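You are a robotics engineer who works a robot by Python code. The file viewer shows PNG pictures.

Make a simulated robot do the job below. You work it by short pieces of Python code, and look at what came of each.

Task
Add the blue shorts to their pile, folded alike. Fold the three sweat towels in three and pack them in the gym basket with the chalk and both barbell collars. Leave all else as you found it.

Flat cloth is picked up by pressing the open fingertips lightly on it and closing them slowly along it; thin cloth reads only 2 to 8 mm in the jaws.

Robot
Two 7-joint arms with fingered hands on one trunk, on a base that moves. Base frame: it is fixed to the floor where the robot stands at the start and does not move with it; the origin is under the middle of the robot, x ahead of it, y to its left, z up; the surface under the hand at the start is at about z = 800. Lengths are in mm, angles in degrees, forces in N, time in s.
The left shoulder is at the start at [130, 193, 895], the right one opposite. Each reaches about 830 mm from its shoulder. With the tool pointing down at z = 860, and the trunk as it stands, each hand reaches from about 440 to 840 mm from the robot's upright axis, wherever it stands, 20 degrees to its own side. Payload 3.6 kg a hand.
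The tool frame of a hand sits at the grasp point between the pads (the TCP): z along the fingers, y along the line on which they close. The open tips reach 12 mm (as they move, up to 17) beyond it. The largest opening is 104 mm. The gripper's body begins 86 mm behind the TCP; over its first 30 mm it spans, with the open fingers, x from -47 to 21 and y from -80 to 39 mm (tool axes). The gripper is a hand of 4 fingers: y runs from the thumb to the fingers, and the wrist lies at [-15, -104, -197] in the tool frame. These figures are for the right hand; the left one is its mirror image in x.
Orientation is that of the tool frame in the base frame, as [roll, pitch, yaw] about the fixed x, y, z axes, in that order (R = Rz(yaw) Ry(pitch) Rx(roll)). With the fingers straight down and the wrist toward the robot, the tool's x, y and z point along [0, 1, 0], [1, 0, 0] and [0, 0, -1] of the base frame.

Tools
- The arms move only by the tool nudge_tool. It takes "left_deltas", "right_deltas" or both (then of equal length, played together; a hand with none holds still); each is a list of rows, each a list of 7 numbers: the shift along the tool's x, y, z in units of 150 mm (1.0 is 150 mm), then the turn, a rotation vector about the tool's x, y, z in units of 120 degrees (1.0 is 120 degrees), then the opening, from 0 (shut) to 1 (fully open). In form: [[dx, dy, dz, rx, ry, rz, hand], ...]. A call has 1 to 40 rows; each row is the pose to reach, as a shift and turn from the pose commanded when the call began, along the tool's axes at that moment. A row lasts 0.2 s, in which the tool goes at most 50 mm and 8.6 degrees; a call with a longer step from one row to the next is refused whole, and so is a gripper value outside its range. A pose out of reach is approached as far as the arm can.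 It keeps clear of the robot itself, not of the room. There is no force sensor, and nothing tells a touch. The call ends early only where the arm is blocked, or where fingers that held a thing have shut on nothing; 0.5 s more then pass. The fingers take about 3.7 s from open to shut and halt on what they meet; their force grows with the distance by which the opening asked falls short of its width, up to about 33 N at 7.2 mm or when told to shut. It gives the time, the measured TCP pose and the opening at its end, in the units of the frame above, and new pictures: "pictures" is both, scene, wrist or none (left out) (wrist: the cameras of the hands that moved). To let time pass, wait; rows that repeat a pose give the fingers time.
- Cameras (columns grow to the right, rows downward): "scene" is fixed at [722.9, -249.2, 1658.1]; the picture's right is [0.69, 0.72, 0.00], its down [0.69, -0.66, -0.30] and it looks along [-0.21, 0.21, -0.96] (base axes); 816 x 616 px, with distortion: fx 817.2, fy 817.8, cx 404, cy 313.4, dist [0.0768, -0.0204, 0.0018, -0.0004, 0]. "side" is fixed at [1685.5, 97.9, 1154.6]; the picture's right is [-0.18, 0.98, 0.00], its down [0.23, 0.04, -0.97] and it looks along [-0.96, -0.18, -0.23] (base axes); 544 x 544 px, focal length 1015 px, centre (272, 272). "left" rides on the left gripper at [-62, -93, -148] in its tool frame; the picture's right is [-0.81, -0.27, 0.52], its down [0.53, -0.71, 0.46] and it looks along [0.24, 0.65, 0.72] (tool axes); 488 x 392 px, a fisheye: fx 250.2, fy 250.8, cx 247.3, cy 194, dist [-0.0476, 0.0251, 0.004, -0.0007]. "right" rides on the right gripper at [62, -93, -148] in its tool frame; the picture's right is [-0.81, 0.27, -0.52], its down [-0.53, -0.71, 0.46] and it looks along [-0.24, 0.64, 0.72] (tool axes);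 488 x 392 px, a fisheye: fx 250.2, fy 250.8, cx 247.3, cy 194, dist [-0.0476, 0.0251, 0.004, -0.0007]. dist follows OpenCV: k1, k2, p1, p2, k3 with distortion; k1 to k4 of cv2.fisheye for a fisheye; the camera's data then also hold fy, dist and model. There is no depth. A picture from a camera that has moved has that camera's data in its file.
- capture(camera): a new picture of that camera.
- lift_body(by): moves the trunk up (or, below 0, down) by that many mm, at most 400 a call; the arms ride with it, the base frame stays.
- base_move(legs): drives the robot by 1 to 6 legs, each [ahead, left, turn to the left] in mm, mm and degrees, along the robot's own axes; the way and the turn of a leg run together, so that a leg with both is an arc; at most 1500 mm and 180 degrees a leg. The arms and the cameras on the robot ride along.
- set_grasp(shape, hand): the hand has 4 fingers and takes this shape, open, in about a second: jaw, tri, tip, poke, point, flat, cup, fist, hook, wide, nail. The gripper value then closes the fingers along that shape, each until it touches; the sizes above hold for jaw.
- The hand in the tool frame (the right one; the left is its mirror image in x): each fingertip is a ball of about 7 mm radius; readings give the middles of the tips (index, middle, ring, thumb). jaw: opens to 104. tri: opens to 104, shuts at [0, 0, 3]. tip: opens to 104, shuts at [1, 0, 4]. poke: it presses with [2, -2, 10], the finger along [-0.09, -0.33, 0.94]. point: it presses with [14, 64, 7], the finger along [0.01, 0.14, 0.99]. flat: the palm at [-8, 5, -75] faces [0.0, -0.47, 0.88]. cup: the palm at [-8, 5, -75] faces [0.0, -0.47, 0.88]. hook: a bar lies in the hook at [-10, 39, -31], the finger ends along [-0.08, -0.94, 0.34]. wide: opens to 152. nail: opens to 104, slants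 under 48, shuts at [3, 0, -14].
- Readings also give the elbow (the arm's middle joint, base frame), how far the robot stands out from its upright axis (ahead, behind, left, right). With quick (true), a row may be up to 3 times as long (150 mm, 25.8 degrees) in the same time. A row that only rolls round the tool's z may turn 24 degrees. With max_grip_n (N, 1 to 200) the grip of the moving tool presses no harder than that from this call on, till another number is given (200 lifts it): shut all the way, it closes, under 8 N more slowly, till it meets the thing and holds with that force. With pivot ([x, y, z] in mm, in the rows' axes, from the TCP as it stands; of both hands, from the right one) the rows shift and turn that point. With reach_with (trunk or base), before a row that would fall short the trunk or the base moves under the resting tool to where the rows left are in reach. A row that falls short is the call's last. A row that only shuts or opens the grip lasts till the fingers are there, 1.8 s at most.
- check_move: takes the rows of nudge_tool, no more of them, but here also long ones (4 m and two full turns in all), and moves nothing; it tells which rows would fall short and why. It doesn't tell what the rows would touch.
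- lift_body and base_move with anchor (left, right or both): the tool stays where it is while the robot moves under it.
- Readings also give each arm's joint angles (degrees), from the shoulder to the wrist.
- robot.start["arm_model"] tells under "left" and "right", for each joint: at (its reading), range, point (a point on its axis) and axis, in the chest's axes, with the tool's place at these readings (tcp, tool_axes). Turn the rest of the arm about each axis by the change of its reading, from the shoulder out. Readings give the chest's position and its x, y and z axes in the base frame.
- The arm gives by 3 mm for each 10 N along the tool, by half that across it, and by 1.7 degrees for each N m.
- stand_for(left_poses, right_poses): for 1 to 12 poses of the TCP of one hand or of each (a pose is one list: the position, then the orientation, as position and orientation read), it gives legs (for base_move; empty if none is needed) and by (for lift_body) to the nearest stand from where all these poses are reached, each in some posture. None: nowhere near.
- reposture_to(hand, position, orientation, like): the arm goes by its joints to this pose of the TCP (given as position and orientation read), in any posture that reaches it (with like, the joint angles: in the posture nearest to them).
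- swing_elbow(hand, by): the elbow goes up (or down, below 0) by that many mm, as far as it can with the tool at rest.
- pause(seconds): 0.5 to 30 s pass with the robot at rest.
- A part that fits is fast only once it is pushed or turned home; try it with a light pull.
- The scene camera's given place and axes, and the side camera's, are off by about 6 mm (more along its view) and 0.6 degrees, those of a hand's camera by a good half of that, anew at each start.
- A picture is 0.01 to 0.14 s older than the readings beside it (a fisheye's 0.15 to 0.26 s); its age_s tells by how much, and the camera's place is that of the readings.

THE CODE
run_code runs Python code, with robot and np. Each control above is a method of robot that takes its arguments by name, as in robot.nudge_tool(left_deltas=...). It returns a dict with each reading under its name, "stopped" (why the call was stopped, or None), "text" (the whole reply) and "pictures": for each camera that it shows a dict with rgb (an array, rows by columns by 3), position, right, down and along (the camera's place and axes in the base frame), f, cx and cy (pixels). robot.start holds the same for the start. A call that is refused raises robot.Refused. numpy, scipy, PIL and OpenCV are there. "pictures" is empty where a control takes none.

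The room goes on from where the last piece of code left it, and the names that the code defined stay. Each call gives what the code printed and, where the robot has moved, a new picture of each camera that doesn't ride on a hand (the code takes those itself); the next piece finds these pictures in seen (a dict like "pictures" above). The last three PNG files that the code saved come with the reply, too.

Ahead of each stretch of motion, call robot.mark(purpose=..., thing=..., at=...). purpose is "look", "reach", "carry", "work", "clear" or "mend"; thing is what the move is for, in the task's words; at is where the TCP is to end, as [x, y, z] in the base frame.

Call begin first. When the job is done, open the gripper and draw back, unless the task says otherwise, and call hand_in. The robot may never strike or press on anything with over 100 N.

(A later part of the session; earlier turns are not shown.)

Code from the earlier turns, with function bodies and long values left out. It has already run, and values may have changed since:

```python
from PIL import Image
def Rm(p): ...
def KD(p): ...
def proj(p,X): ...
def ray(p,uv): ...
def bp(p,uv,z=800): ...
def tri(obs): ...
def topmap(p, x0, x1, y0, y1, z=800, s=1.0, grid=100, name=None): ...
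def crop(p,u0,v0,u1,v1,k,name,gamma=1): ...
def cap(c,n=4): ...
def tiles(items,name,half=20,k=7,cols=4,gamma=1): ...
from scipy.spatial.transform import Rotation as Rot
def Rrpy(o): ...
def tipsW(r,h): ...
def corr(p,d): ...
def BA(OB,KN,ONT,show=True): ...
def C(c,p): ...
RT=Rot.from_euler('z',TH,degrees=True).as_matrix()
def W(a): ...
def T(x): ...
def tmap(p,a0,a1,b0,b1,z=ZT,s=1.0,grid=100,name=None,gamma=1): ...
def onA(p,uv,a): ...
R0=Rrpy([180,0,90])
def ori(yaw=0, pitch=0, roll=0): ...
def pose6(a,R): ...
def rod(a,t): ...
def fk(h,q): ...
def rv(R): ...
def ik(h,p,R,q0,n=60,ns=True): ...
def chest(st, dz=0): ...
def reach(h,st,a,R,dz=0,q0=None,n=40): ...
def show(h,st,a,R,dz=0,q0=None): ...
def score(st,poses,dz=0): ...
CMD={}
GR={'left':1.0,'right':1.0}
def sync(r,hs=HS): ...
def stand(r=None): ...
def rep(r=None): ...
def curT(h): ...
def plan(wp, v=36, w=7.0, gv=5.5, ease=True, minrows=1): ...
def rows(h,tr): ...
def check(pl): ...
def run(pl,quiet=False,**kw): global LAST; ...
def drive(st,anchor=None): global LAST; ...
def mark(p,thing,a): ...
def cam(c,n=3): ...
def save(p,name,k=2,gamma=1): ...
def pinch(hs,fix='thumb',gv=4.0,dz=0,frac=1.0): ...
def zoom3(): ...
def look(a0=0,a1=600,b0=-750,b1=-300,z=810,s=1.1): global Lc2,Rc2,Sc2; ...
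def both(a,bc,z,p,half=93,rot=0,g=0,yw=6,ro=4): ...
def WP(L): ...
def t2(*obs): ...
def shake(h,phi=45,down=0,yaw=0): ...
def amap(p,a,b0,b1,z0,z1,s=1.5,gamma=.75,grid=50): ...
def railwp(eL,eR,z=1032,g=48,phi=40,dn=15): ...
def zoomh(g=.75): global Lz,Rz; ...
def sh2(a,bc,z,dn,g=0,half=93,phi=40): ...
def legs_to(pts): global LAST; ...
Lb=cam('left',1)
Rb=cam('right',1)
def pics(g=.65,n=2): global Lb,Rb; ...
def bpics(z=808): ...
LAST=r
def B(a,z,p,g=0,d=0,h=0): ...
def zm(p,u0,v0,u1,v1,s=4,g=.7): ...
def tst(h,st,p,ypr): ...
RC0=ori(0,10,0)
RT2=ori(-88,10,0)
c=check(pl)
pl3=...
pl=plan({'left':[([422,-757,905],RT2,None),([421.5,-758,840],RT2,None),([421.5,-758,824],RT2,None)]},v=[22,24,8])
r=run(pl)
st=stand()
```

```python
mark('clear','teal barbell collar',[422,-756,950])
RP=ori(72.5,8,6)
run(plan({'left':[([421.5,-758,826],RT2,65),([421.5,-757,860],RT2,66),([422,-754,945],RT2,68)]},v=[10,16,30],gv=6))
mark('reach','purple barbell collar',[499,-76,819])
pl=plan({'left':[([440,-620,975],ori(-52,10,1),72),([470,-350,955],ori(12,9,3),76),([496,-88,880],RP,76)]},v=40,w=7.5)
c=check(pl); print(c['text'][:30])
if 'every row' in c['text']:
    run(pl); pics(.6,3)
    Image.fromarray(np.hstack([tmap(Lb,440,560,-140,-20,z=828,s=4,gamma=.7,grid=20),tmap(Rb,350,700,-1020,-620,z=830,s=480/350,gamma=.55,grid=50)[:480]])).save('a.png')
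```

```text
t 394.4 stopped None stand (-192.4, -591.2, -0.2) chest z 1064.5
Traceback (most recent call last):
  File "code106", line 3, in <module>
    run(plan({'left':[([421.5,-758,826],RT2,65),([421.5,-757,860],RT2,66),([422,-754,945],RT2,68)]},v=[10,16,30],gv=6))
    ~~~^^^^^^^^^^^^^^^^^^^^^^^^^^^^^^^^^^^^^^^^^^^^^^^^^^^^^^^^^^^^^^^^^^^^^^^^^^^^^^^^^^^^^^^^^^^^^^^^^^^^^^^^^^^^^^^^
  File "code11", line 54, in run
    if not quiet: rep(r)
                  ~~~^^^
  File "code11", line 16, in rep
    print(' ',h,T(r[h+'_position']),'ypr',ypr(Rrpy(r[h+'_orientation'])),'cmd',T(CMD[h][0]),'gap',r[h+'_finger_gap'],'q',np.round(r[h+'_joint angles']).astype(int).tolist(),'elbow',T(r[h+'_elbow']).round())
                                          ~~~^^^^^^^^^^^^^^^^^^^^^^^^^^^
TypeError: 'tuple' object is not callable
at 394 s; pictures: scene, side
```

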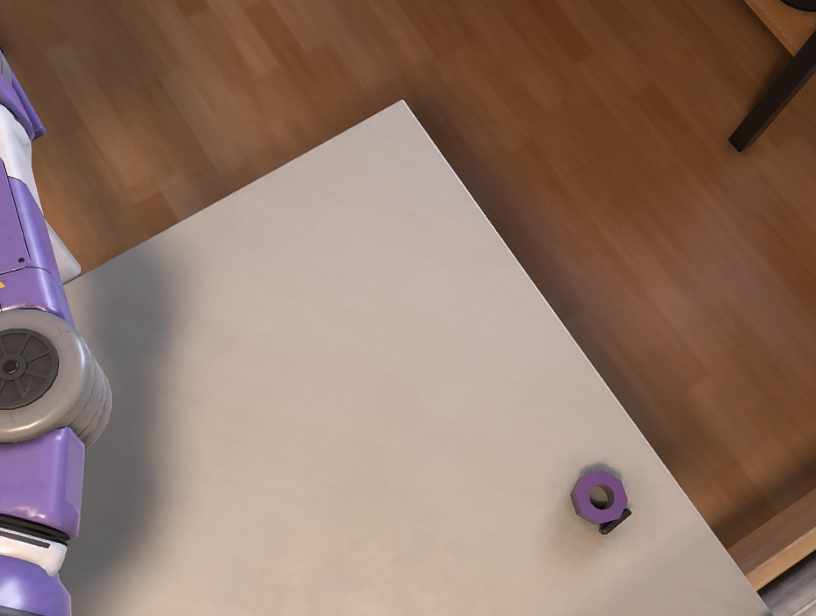

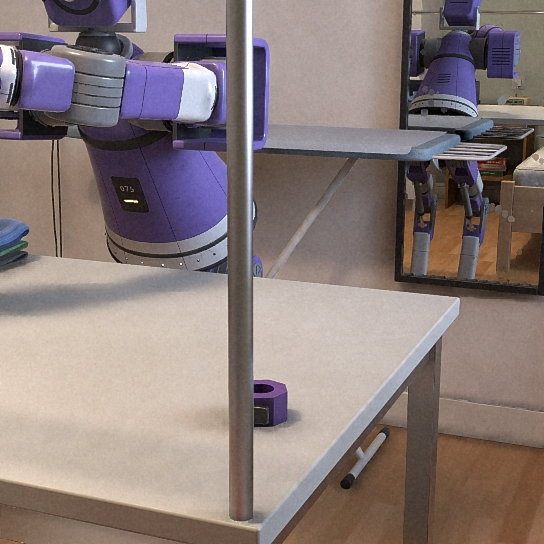

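```python
def ypr(R):
    y,r_,p=Rot.from_matrix(RT.T@R@R0.T).as_euler('ZXY',degrees=True); return np.round([y,-p,r_],1)
rep()
mark('reach','purple barbell collar',[499,-76,819])
pl=plan({'left':[([440,-620,975],ori(-52,10,1),72),([470,-350,955],ori(12,9,3),76),([496,-88,880],RP,76)]},v=40,w=7.5)
c=check(pl); print(c['text'][:30])
if 'every row' in c['text']:
    run(pl); pics(.6,3)
    A=tmap(Lb,440,560,-140,-20,z=828,s=4,gamma=.7,grid=20); Bm=tmap(Rb,350,700,-1020,-620,z=830,s=1.4,gamma=.55,grid=50)
    Image.fromarray(np.hstack([A[:480],Bm[:480]])).save('a.png')
```

```text
t 394.4 stopped None stand (-192.4, -591.2, -0.2) chest z 1064.5
  left [ 421.5 -754.4  945.6] ypr [-88.   10.1  -0. ] cmd [ 422. -754.  945.] gap 68.6 q [129, -2, -81, 42, 120, -66, -49] elbow [ 207. -440. 1079.]
  right [ 385.1 -925.  1029.8] ypr [ 7.8 10.3 -0. ] cmd [ 385. -925. 1030.] gap 73.4 q [130, 71, -68, 102, 79, -72, 23] elbow [   18. -1071.  1075.]
rows 23 every row is in reach
left fingertips at the last pose, as now bent (base frame): [[841.0, -50.0, 881.0], [827.0, -41.0, 883.0], [812.0, -34.0, 889.0], [795.0, -118.0, 871.0]]
every row is in reach
left fin
t 399.6 stopped None stand (-192.4, -591.2, -0.2) chest z 1064.4
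  left [496.  -88.1 880.2] ypr [72.3  7.9  5.9] cmd [496. -88. 880.] gap 77.8 q [133, 32, -117, 32, 68, -76, 75] elbow [ 174. -255. 1079.]
  right [ 385.1 -924.9 1030. ] ypr [ 7.8 10.3 -0. ] cmd [ 385. -925. 1030.] gap 73.4 q [130, 71, -68, 102, 79, -72, 23] elbow [   18. -1071.  1075.]
at 400 s; pictures: scene, side, left.png, right.png, a.png
```

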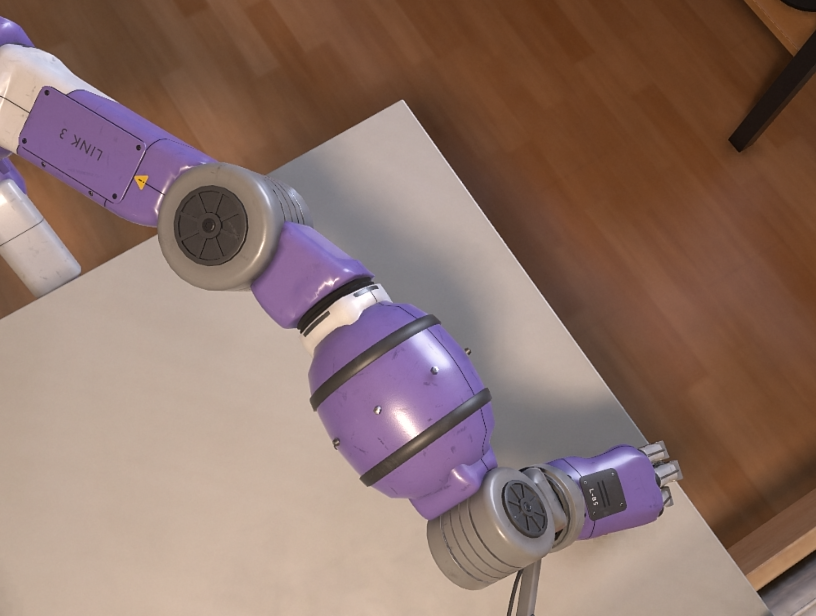

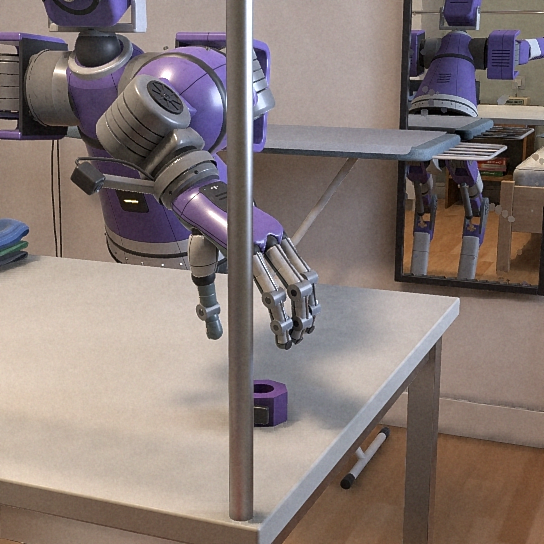

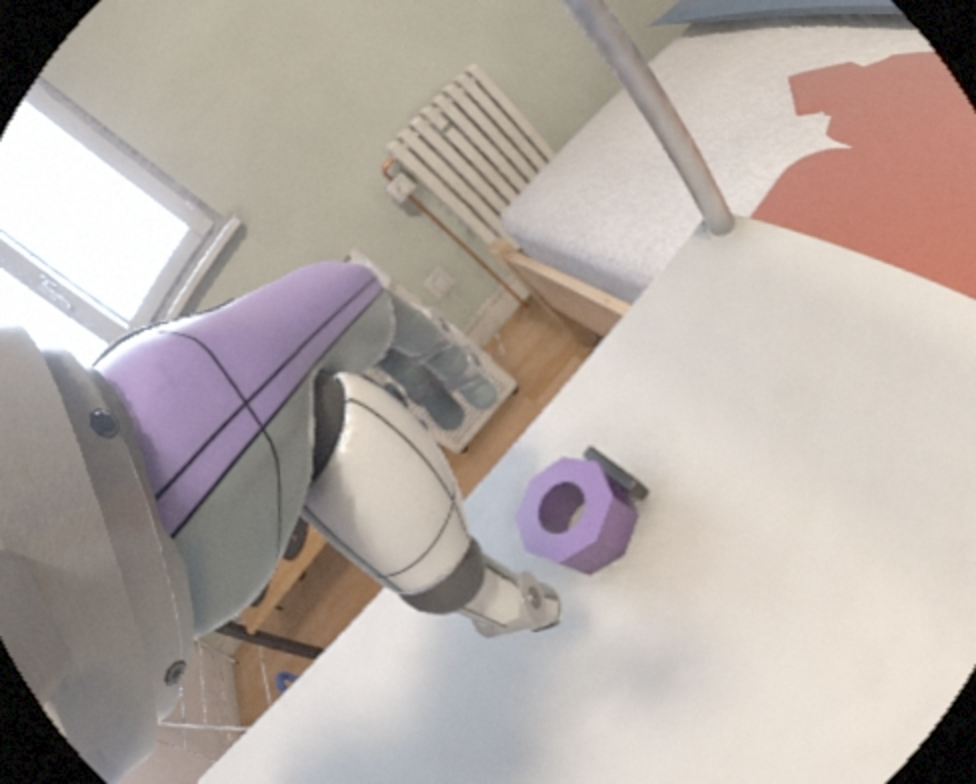

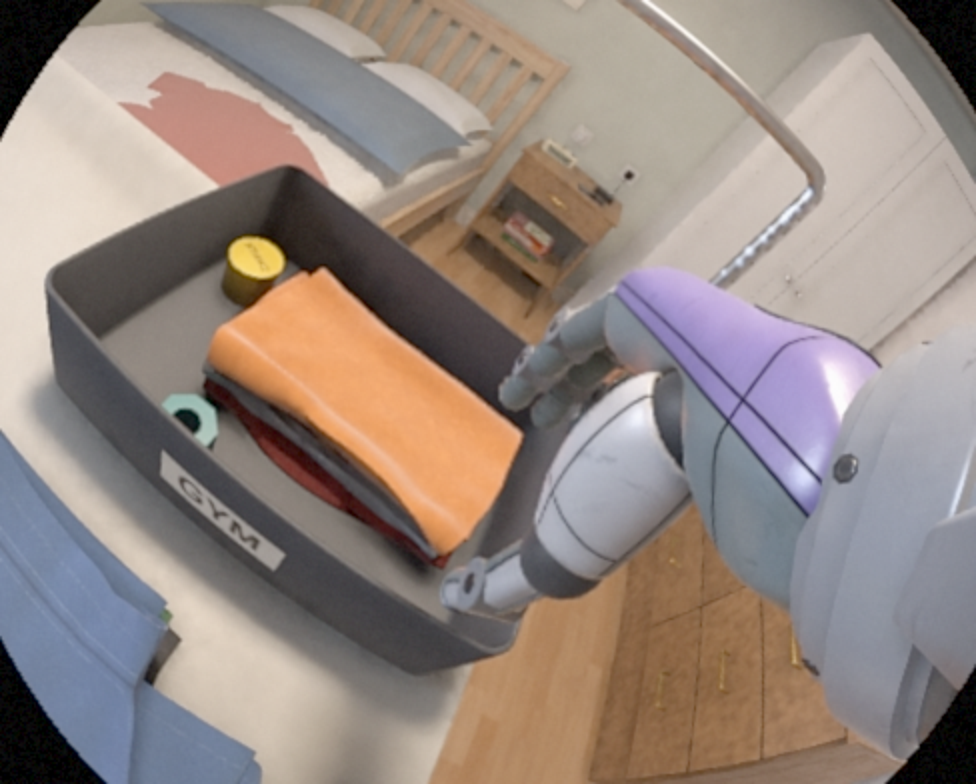

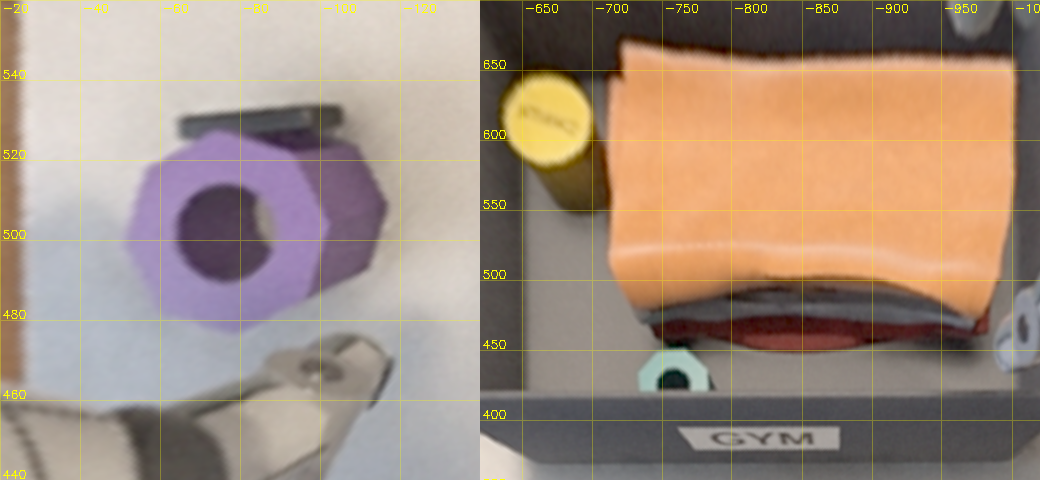

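```python
pl=plan({'left':[([502,-79,848],RP,76),([503,-77,819],RP,74)]},v=[20,12]); c=check(pl); print(c['text'][:30])
run(pl)
pl=plan({'left':[(None,None,36)]},gv=6,ease=False); pl['left']+=[pl['left'][-1]]*2
r=run(pl,max_grip_n=16); print(r['left_fingertips'])
mark('carry','purple barbell collar',[497,-685,823])
RP0=ori(0,8,6)
pl=plan({'left':[([501,-82,848],RP,None),([490,-260,930],ori(50,8,6),None),([492,-540,975],ori(14,8,6),None),([497,-684,958],RP0,None)]},v=[14,38,40,30]); c=check(pl); print(c['text'][:30])
if r['left_finger_gap']>38.5 and 'every row' in c['text']:
    r=run(pl); print(r['left_fingertips'])
pics(.6,3)
```

```text
rows 6 left hand would fall short: row 5, 6 (row 5: the arm is stretched; short by 8.0 mm and 0.0 degrees; the last pose is in reach with the trunk moved by -50.0 mm; with reach_with the robot looks for a place from which the rows are in reach)
left fingertips at the last pose, as now bent (base frame): [[852.0, -37.0, 821.0], [838.0, -29.0, 823.0], [823.0, -21.0, 827.0], [802.0, -112.0, 810.0]]
left hand would fall short: ro
t 401.0 stopped None stand (-192.4, -591.2, -0.2) chest z 1064.4
  left [500.6 -77.7 830.3] ypr [72.3  8.   5.9] cmd [503. -77. 819.] gap 75.8 q [125, 27, -114, 18, 68, -69, 72] elbow [ 186. -281. 1039.]
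  right [ 385.1 -925.  1030. ] ypr [ 7.8 10.3 -0. ] cmd [ 385. -925. 1030.] gap 73.4 q [130, 71, -68, 102, 79, -72, 23] elbow [   18. -1071.  1075.]
t: 404.5
left_position: [823.0, -73.4, 833.8]
left_orientation: [171.6, -5.7, 150.5]
left_finger_gap: 37.0
left_shape: jaw
left_fingertips: [[-5.0, 25.8, 4.2], [11.0, 27.8, 4.3], [28.0, 21.1, 0.3], [-0.2, -24.0, 2.8]]
left_joint angles: [125.1, 27.2, -114.3, 18.4, 67.9, -69.0, 71.7]
left_elbow: [473.0, -208.0, 1040.0]
right_position: [534.0, -878.9, 1030.0]
right_orientation: [169.7, 0.0, 85.9]
right_finger_gap: 73.4
right_shape: jaw
right_fingertips: [[5.4, 43.2, 3.7], [-11.8, 44.6, 4.7], [-27.9, 43.8, 1.5], [0.2, -45.0, 3.1]]
right_joint angles: [130.3, 71.3, -67.7, 101.8, 79.1, -72.5, 23.0]
right_elbow: [145.0, -946.0, 1075.0]
left joints allow a turn about the tool's z of: [70.0, 0.0]
trunk travel left (down, up): [-281.0, 255.0]
robot x, y, heading: [38.3, -433.0, -12.1]
stands out: [740.0, 290.0, 580.0, 550.0]
chest position: [108.2, -448.2, 1064.4]
chest axes: [[0.7994, -0.1716, -0.5757], [0.2101, 0.9777, 0.0004], [0.5628, -0.1213, 0.8176]]
t 404.5 stopped None stand (-192.4, -591.2, -0.2) chest z 1064.4
  left [501.3 -77.5 833.8] ypr [72.4  8.4  5.7] cmd [501.3 -77.5 833.8] gap 37.0 q [125, 27, -114, 18, 68, -69, 72] elbow [ 186. -281. 1040.]
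  right [ 384.6 -925.3 1030. ] ypr [ 7.8 10.3 -0. ] cmd [ 385. -925. 1030.] gap 73.4 q [130, 71, -68, 102, 79, -72, 23] elbow [   18. -1071.  1075.]
Traceback (most recent call last):
  File "code108", line 4, in <module>
    r=run(pl,max_grip_n=16); print(r['left_fingertips'])
  File "code11", line 53, in run
    print(r['text']); sync(r,list(pl)); rep(r); raise RuntimeError('stopped')
                                                ^^^^^^^^^^^^^^^^^^^^^^^^^^^^^
RuntimeError: stopped
at 404 s; pictures: scene, side
```

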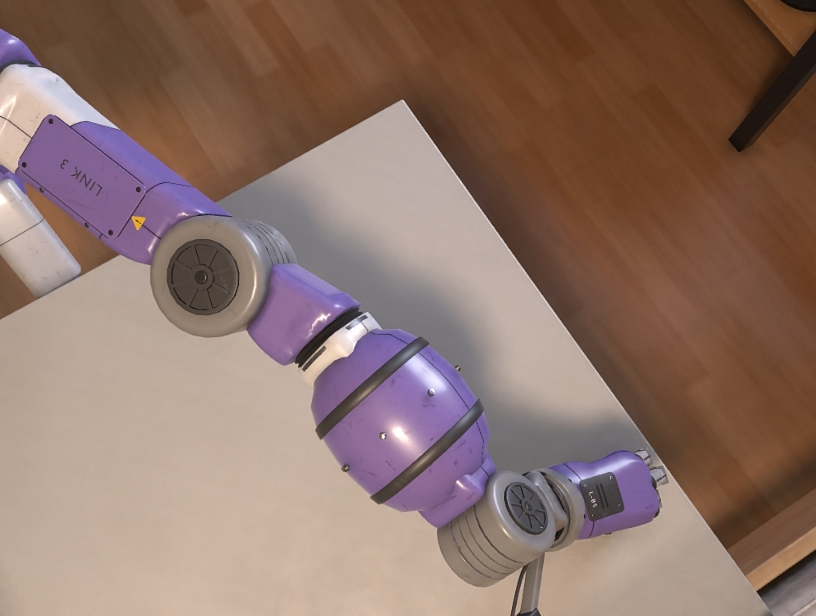

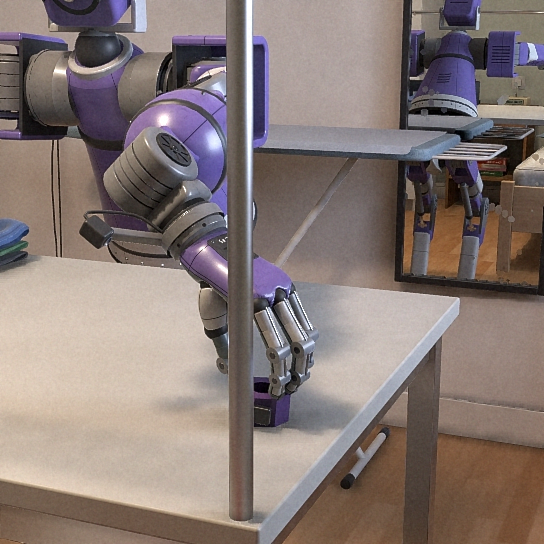

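```python
pics(.6,3)
Image.fromarray(tmap(Lb,440,560,-140,-20,z=828,s=4,gamma=.7,grid=20)).save('a.png')
c=robot.check_move(left_deltas=[[0,0,0,0,0,0,36/104]]); print(c['text'][:260])
tp=np.array(LAST['left_fingertips'])
for z in(830.3,833.8): print(z,(W([500.6,-77.7,z])+tp@RP.T).round(1).tolist())
CMD['left']=(W([500.6,-77.7,830.3]),RP); GR['left']=36/104
for pr in((10,5),(11,4),(11,3),(12,4)):
    R2=ori(72.5,*pr); pl=plan({'left':[([500.6,-77.7,832],RP,70),([502.5,-77,820],R2,72)]},v=[10,10],gv=6); print(pr,check(pl)['text'][:150].split('\n')[0])
```

```text
every row is in reach
left fingertips at the last pose, as now bent (base frame): [[840.0, -54.0, 829.0], [827.0, -44.0, 831.0], [808.0, -42.0, 835.0], [810.0, -94.0, 824.0]]
830.3 [[839.4, -53.1, 829.2], [826.6, -43.6, 831.1], [808.6, -41.7, 835.9], [810.5, -93.6, 824.2]]
833.8 [[839.4, -53.1, 832.7], [826.6, -43.6, 834.6], [808.6, -41.7, 839.4], [810.5, -93.6, 827.7]]
rows 9 every row is in reach
left fingertips at the last pose, as now bent (base frame): [[842.0, -53.0, 820.0], [829.0, -43.0, 821.0], [810.0, -42.0, 825.0], [812.0, -93.0, 812.0]]
(10, 5) every row is in reach
rows 9 every row is in reach
left fingertips at the last pose, as now bent (base frame): [[842.0, -53.0, 820.0], [829.0, -43.0, 822.0], [810.0, -42.0, 825.0], [813.0, -93.0, 812.0]]
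(11, 4) every row is in reach
rows 9 every row is in reach
left fingertips at the last pose, as now bent (base frame): [[842.0, -53.0, 820.0], [829.0, -43.0, 822.0], [810.0, -42.0, 824.0], [813.0, -93.0, 812.0]]
(11, 3) every row is in reach
rows 9 every row is in reach
left fingertips at the last pose, as now bent (base frame): [[842.0, -53.0, 821.0], [829.0, -43.0, 822.0], [810.0, -42.0, 825.0], [813.0, -93.0, 812.0]]
(12, 4) every row is in reach
at 404 s; pictures: scene, side, left.png, right.png, a.png
```

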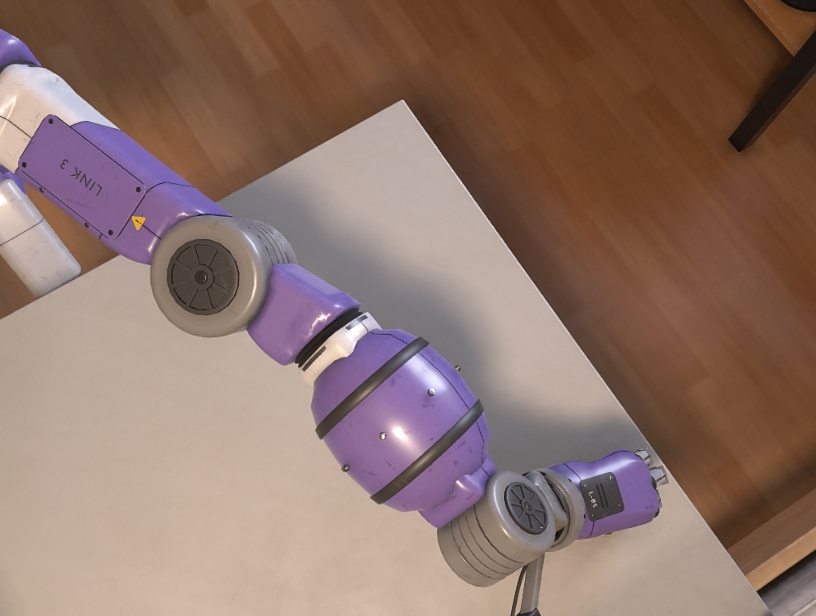

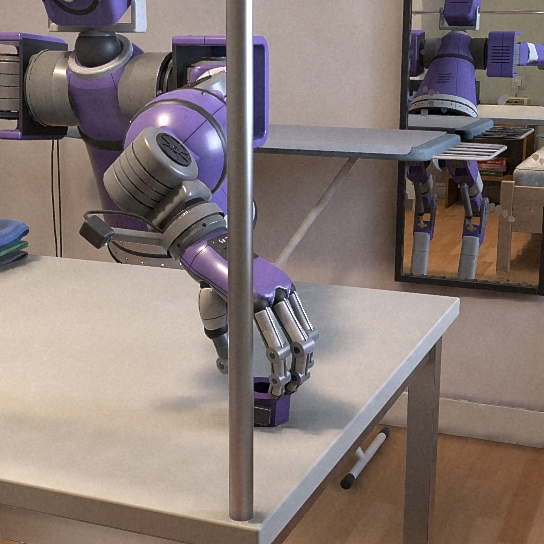

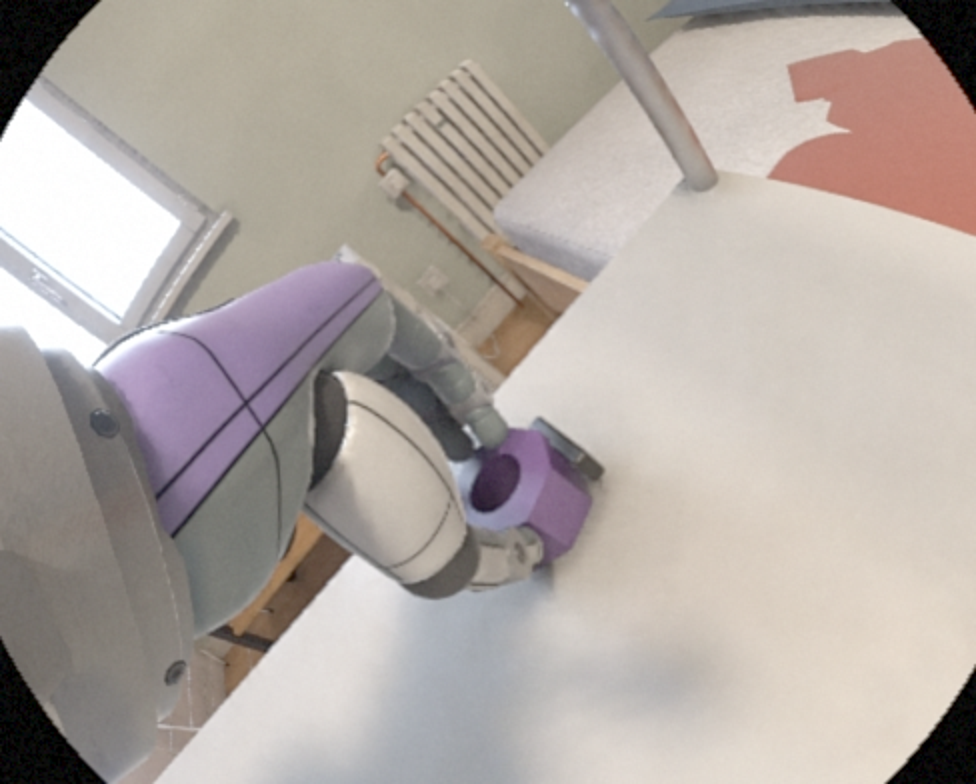

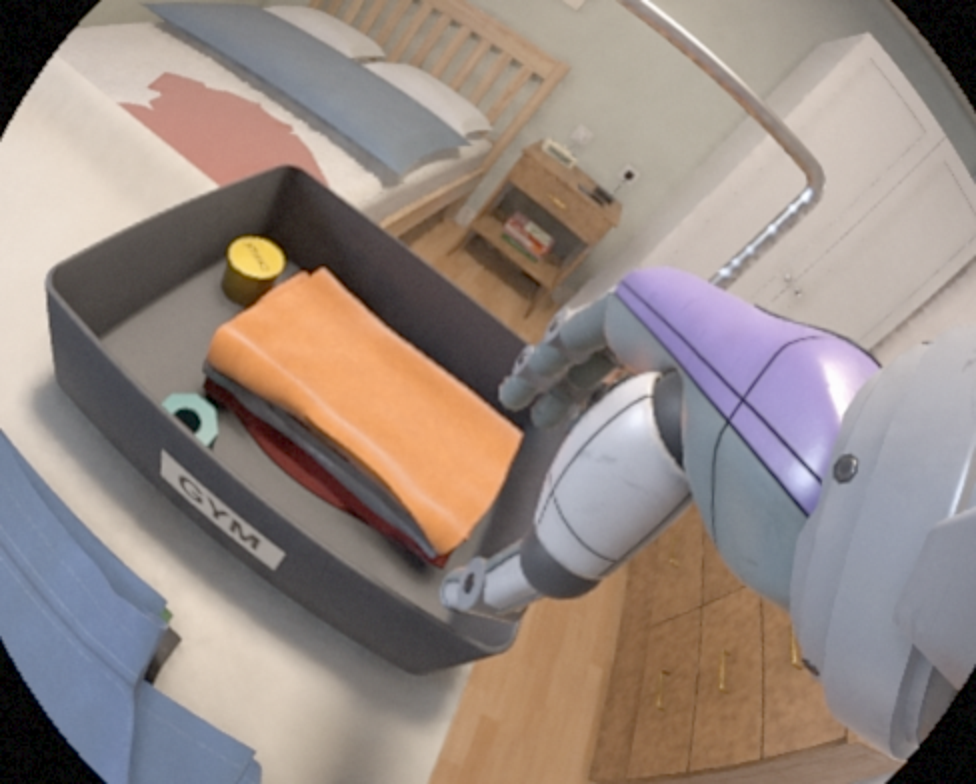

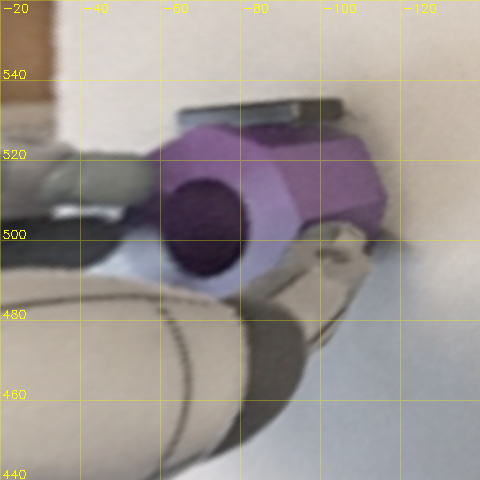

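```python
mark('mend','purple barbell collar',[502.5,-77,820.5])
RP=ori(72.5,10.5,4.5); RPold=CMD['left'][1]
pl=plan({'left':[([500.6,-77.7,832],RPold,68),([502.5,-76.5,820.5],RP,72)]},v=[10,8],gv=5.5)
c=check(pl); print(c['text'][:30])
if 'every row' in c['text']:
    run(pl); pics(.6,3)
    Image.fromarray(tmap(Lb,440,560,-140,-20,z=828,s=4,gamma=.7,grid=20)).save('a.png')
```

```text
rows 9 every row is in reach
left fingertips at the last pose, as now bent (base frame): [[843.0, -53.0, 821.0], [829.0, -43.0, 822.0], [811.0, -41.0, 825.0], [813.0, -93.0, 813.0]]
every row is in reach
left fin
t 407.5 stopped None stand (-192.4, -591.2, -0.2) chest z 1064.3
  left [502.7 -77.5 820.3] ypr [72.6 10.4  4.7] cmd [502.5 -76.5 820.5] gap 69.6 q [125, 30, -116, 26, 65, -68, 79] elbow [ 180. -265. 1040.]
  right [ 385.1 -925.  1029.9] ypr [ 7.8 10.3 -0. ] cmd [ 385. -925. 1030.] gap 73.4 q [130, 71, -68, 102, 79, -72, 23] elbow [   18. -1071.  1075.]
at 408 s; pictures: scene, side, left.png, right.png, a.png
```

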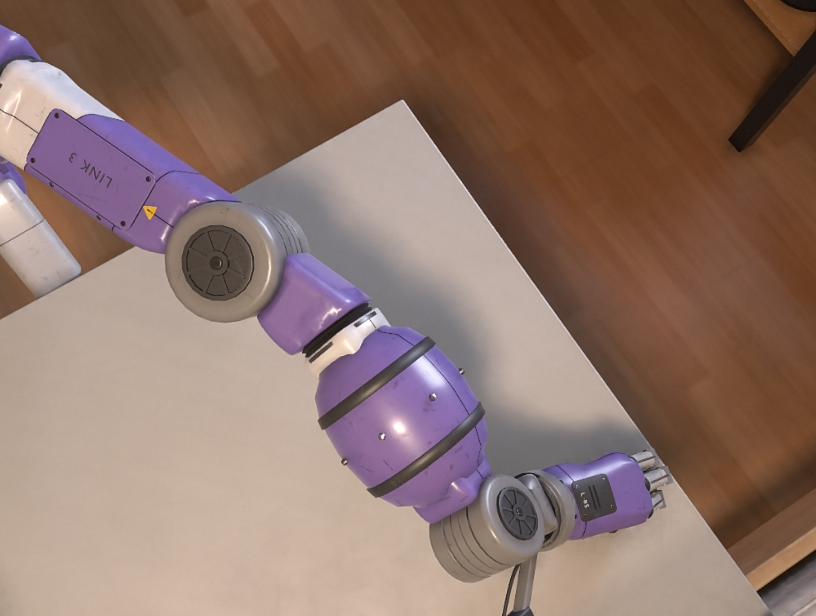

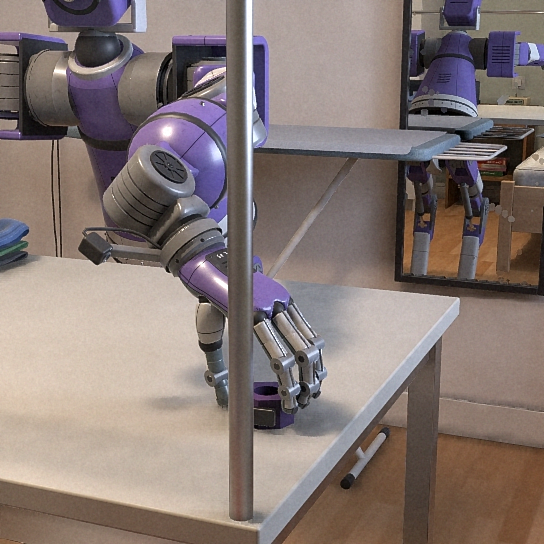

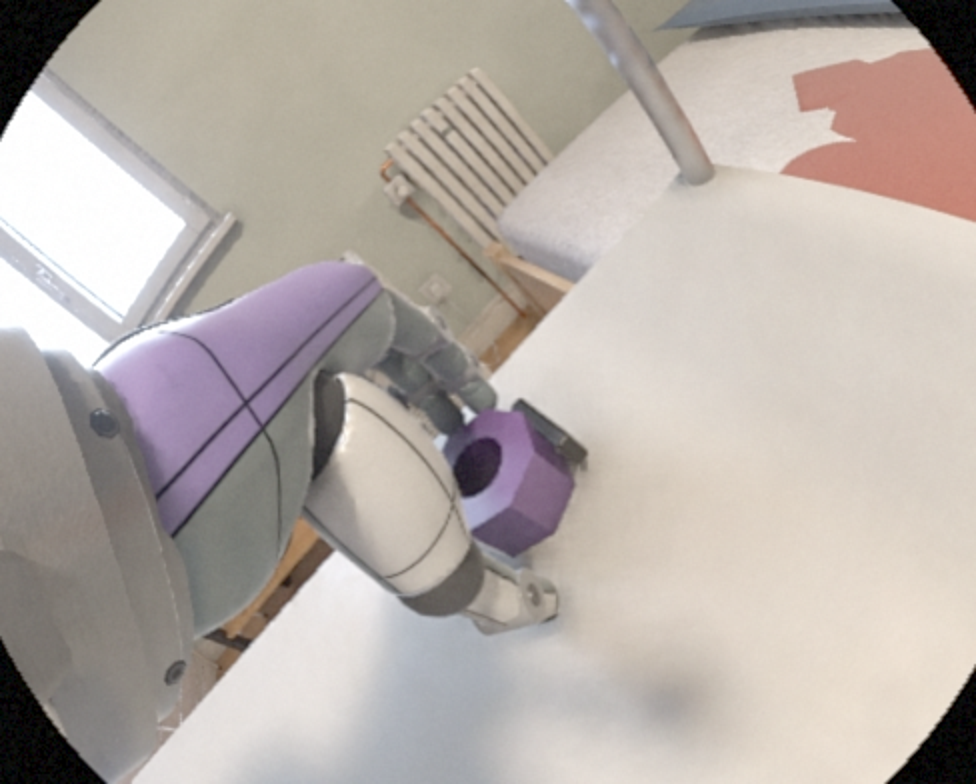

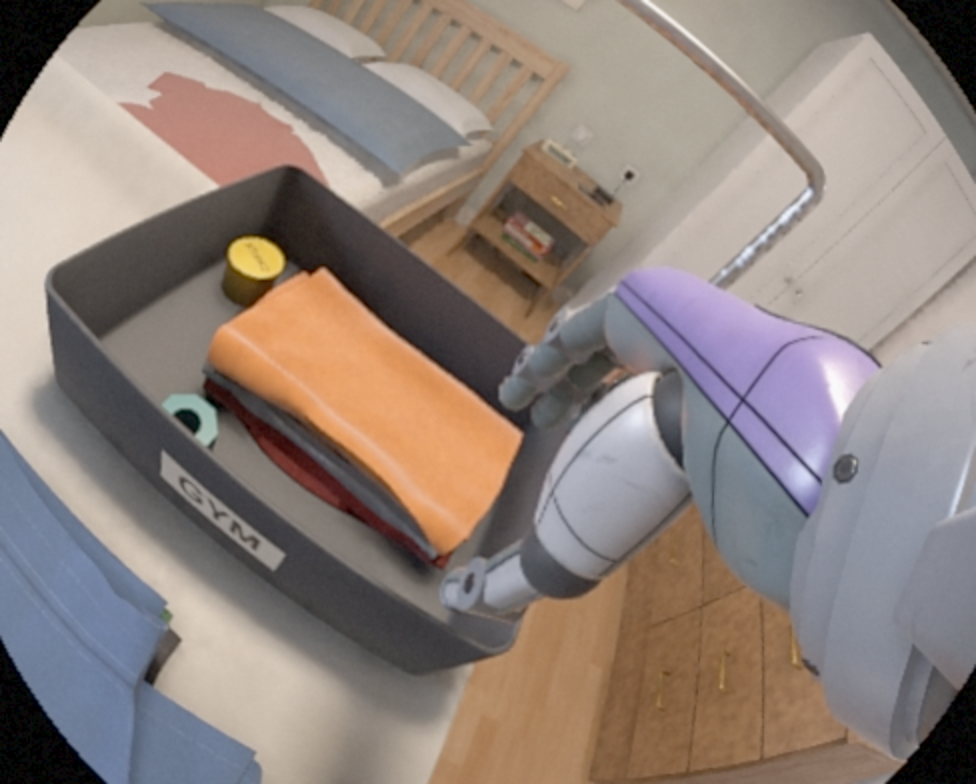

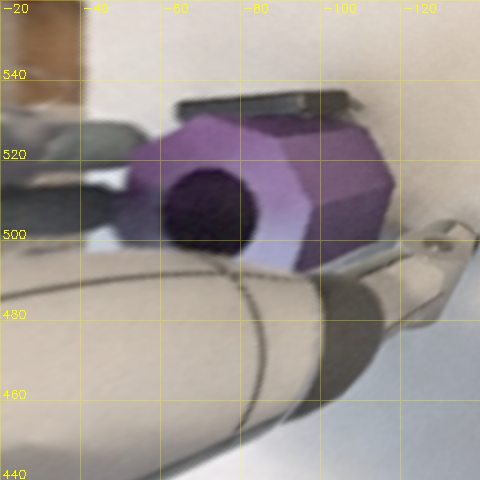

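```python
pl=plan({'left':[([506.5,-74.5,820.5],RP,58),(None,None,36)]},v=4,gv=6,ease=False); pl['left']+=[pl['left'][-1]]*2
c=check(pl); print(c['text'][:120])
if 'every row' in c['text']:
    r=run(pl,max_grip_n=16); print(r['left_fingertips'])
    mark('carry','purple barbell collar',[500,-686,825])
    RP0=ori(0,10.5,4.5)
    pl=plan({'left':[([504,-80,850],RP,None),([490,-260,930],ori(50,10.5,4.5),None),([494,-540,975],ori(14,10.5,4.5),None),([500,-685,958],RP0,None)]},v=[14,38,40,30]); c=check(pl); print(c['text'][:30])
    if r['left_finger_gap']>39 and 'every row' in c['text']:
        r=run(pl); print(r['left_fingertips'])
    pics(.6,3)
```

```text
rows 8 every row is in reach
left fingertips at the last pose, as now bent (base frame): [[855.0, -38.0, 823.0], [841.0, -29.0, 825.0], [826.0, -21.0, 829.0], [807.0, -108.0, 809.0]]
every row is in reach
left fingertips at the last pose, as now bent (base frame): [[855.0, -38.0, 823.0], [841.0, -29.0,
t 410.0 stopped None stand (-192.4, -591.2, -0.2) chest z 1064.4
  left [505.7 -74.7 819.9] ypr [72.6 10.3  4.7] cmd [506.5 -74.5 820.5] gap 42.2 q [123, 27, -115, 19, 66, -67, 75] elbow [ 186. -281. 1032.]
  right [ 385.1 -924.9 1030. ] ypr [ 7.8 10.3 -0. ] cmd [ 385. -925. 1030.] gap 73.4 q [130, 71, -68, 102, 79, -72, 23] elbow [   18. -1071.  1075.]
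[[-5.5, 30.0, 3.8], [11.5, 30.9, 4.2], [27.4, 25.2, 0.0], [-0.4, -26.0, 3.6]]
rows 21 every row is in reach
left fingertips at the last pose, as now bent (base frame): [[724.0, -680.0, 959.0], [729.0, -663.0, 960.0], [726.0, -646.0, 965.0], [672.0, -662.0, 950.0]]
every row is in reach
left fin
t 414.8 stopped None stand (-192.5, -591.1, -0.2) chest z 1064.3
  left [ 499.5 -685.   958.1] ypr [ 0.1 10.4  4.5] cmd [ 500. -685.  958.] gap 41.1 q [142, -4, -103, 59, 66, -70, 68] elbow [ 194. -448. 1137.]
  right [ 385.  -924.8 1030.1] ypr [ 7.8 10.3 -0. ] cmd [ 385. -925. 1030.] gap 73.4 q [130, 71, -68, 102, 79, -72, 23] elbow [   18. -1071.  1075.]
[[-5.5, 30.0, 3.8], [11.0, 30.8, 4.2], [27.4, 25.2, 0.0], [-1.9, -26.3, 2.5]]
at 415 s; pictures: scene, side, left.png, right.png
```

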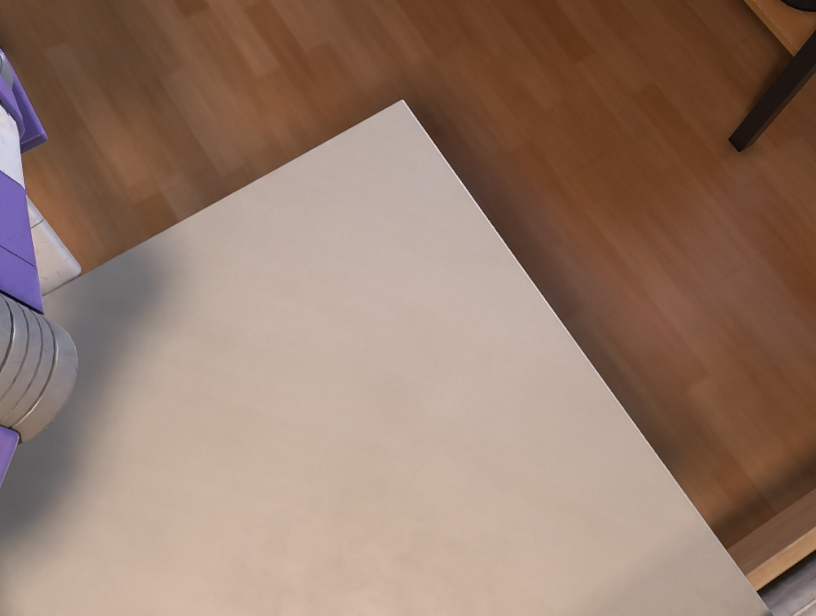

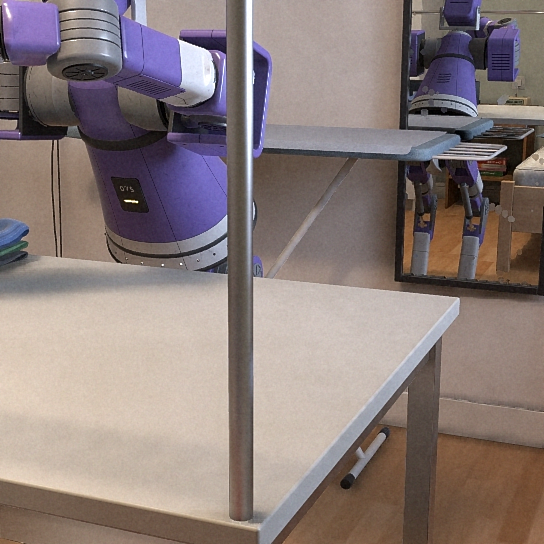

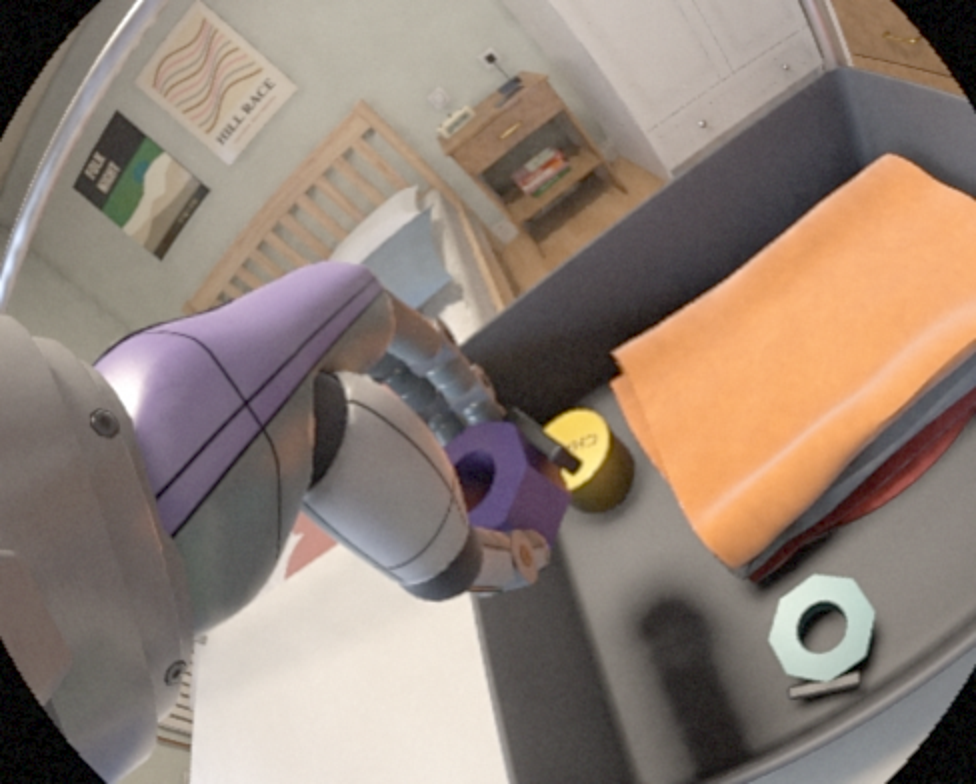

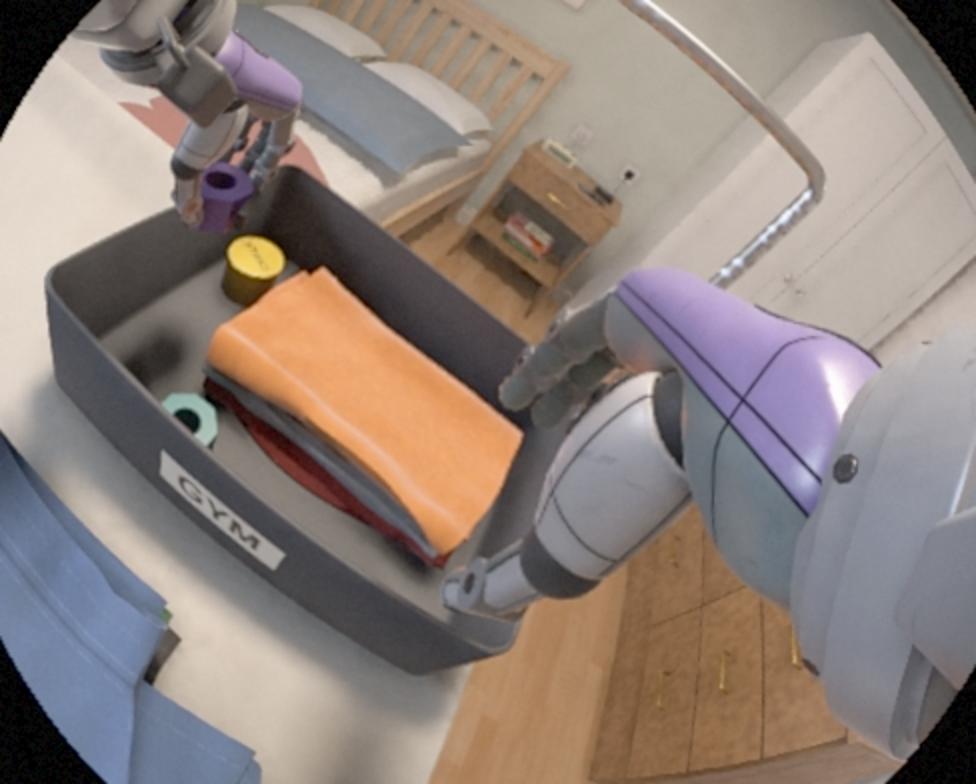

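```python
pl=plan({'left':[([498,-687,905],RP0,None),([497,-686,840],RP0,None),([497,-686,824],RP0,None)]},v=[22,22,8])
c=check(pl); print(c['text'][:30])
if 'every row' in c['text']:
    r=run(pl); print(r['left_fingertips']); pics(.6)
```

```text
rows 9 every row is in reach
left fingertips at the last pose, as now bent (base frame): [[721.0, -680.0, 825.0], [725.0, -664.0, 826.0], [723.0, -646.0, 831.0], [668.0, -664.0, 816.0]]
every row is in reach
left fin
t 416.7 stopped None stand (-192.4, -591.2, -0.2) chest z 1064.7
  left [ 496.3 -686.8  825.2] ypr [ 0.1 10.4  4.5] cmd [ 497. -686.  824.] gap 41.0 q [120, -2, -92, 61, 40, -71, 72] elbow [ 206. -441. 1025.]
  right [ 385.  -924.8 1030.1] ypr [ 7.8 10.3 -0. ] cmd [ 385. -925. 1030.] gap 73.4 q [130, 71, -68, 102, 79, -72, 23] elbow [   18. -1071.  1075.]
[[-5.5, 30.0, 3.8], [11.0, 30.8, 4.2], [27.4, 25.2, 0.0], [-1.0, -25.5, 2.9]]
at 417 s; pictures: scene, side, left.png, right.png
```

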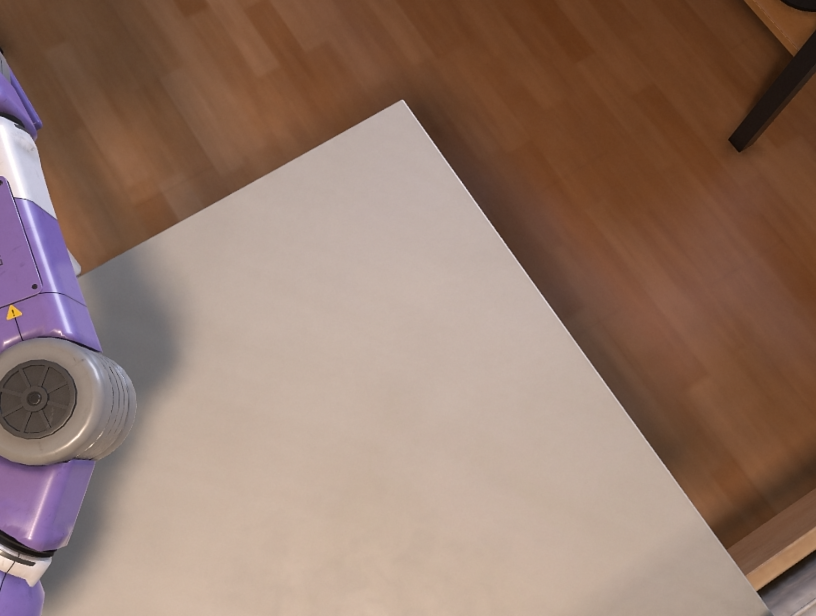

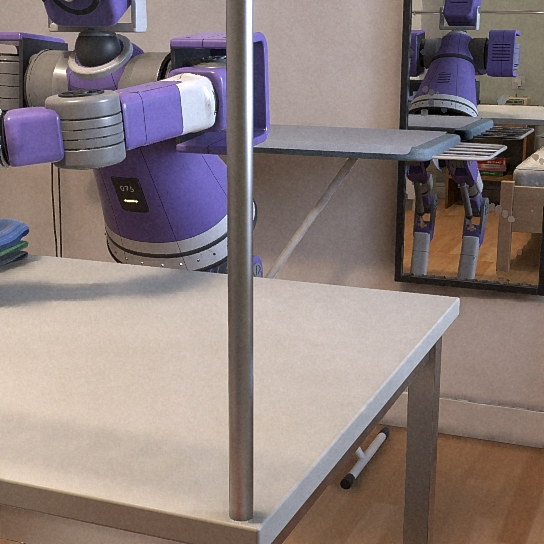

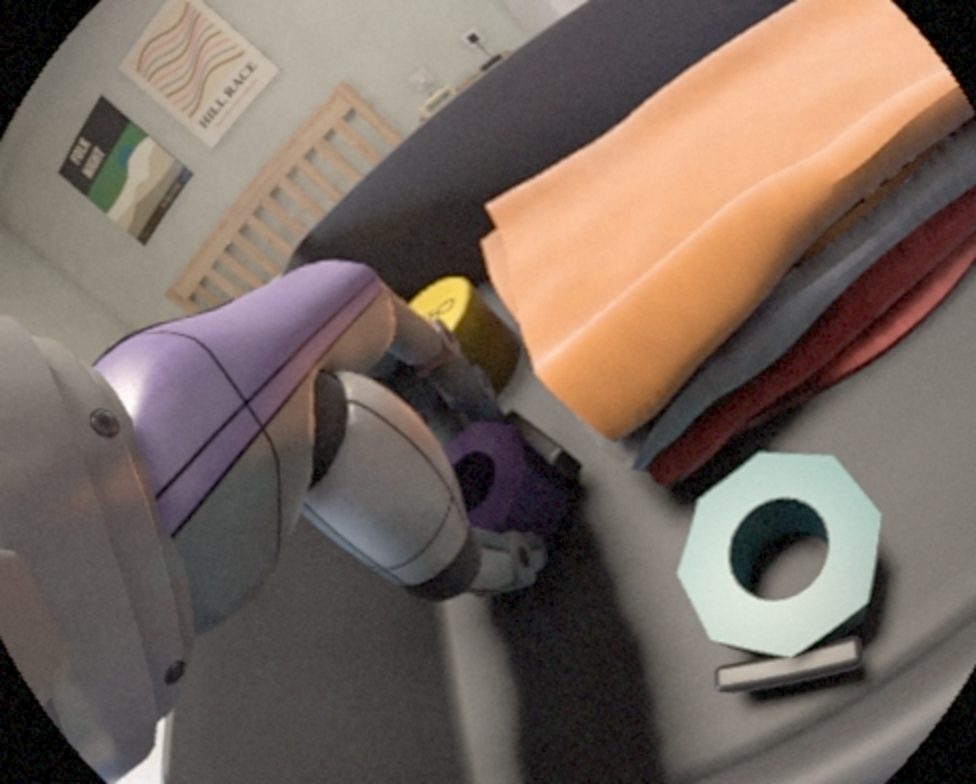

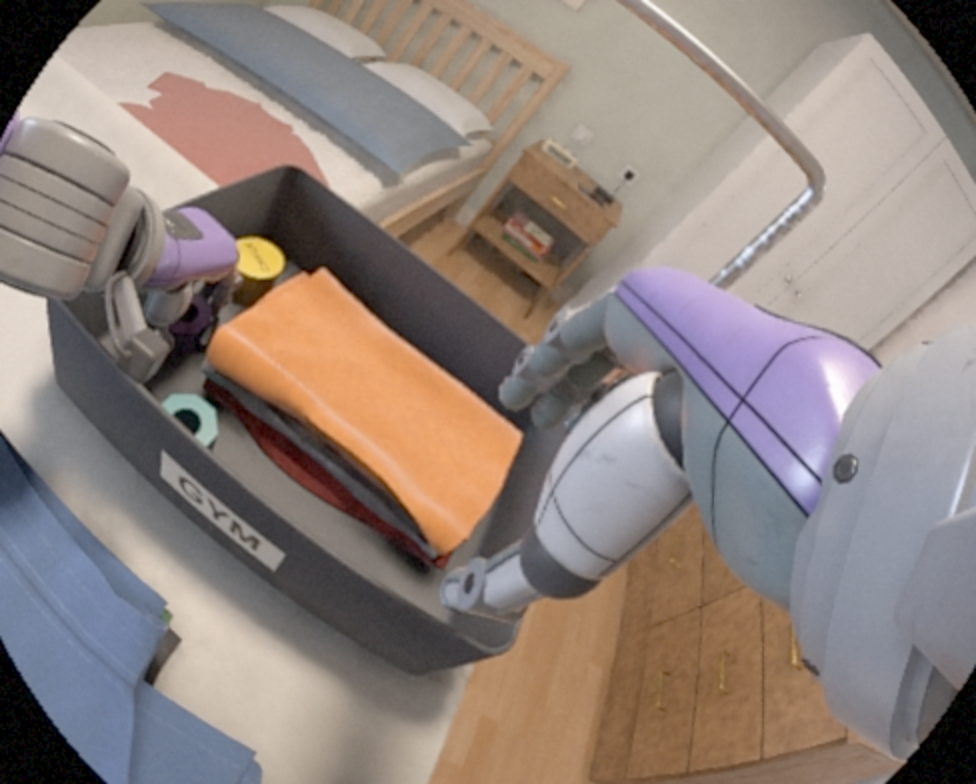

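```python
mark('clear','purple barbell collar',[370,-560,1040])
pl=plan({'left':[([497,-686,826],RP0,63),([496,-687,860],RP0,64),([492,-685,945],RP0,72),([440,-630,1010],ori(-25,5,2),88),([370,-560,1040],ori(-55,0,0),100)]},v=[10,16,30,32,30],gv=6)
c=check(pl); print(c['text'][:30])
if 'every row' in c['text']:
    run(pl); pics(.65,3)
    Image.fromarray(np.hstack([tmap(p,0,700,-1053,-600,z=845,s=1.3,gamma=.65,grid=50) for p in (Lb,Rb)])).save('a.png')
```

```text
rows 19 every row is in reach
left fingertips at the last pose, as now bent (base frame): [[601.0, -548.0, 1036.0], [617.0, -542.0, 1036.0], [630.0, -530.0, 1040.0], [584.0, -495.0, 1037.0]]
every row is in reach
left fin
t 421.6 stopped None stand (-192.4, -591.2, -0.2) chest z 1062.2
  left [ 369.7 -560.2 1040.3] ypr [-55.4   0.    0.2] cmd [ 370. -560. 1040.] gap 95.7 q [132, 31, -65, 89, 93, -82, 5] elbow [ 175. -260. 1097.]
  right [ 385.1 -925.  1029.9] ypr [ 7.8 10.3 -0. ] cmd [ 385. -925. 1030.] gap 73.4 q [131, 71, -68, 102, 79, -73, 23] elbow [   19. -1071.  1073.]
at 422 s; pictures: scene, side, left.png, right.png, a.png
```

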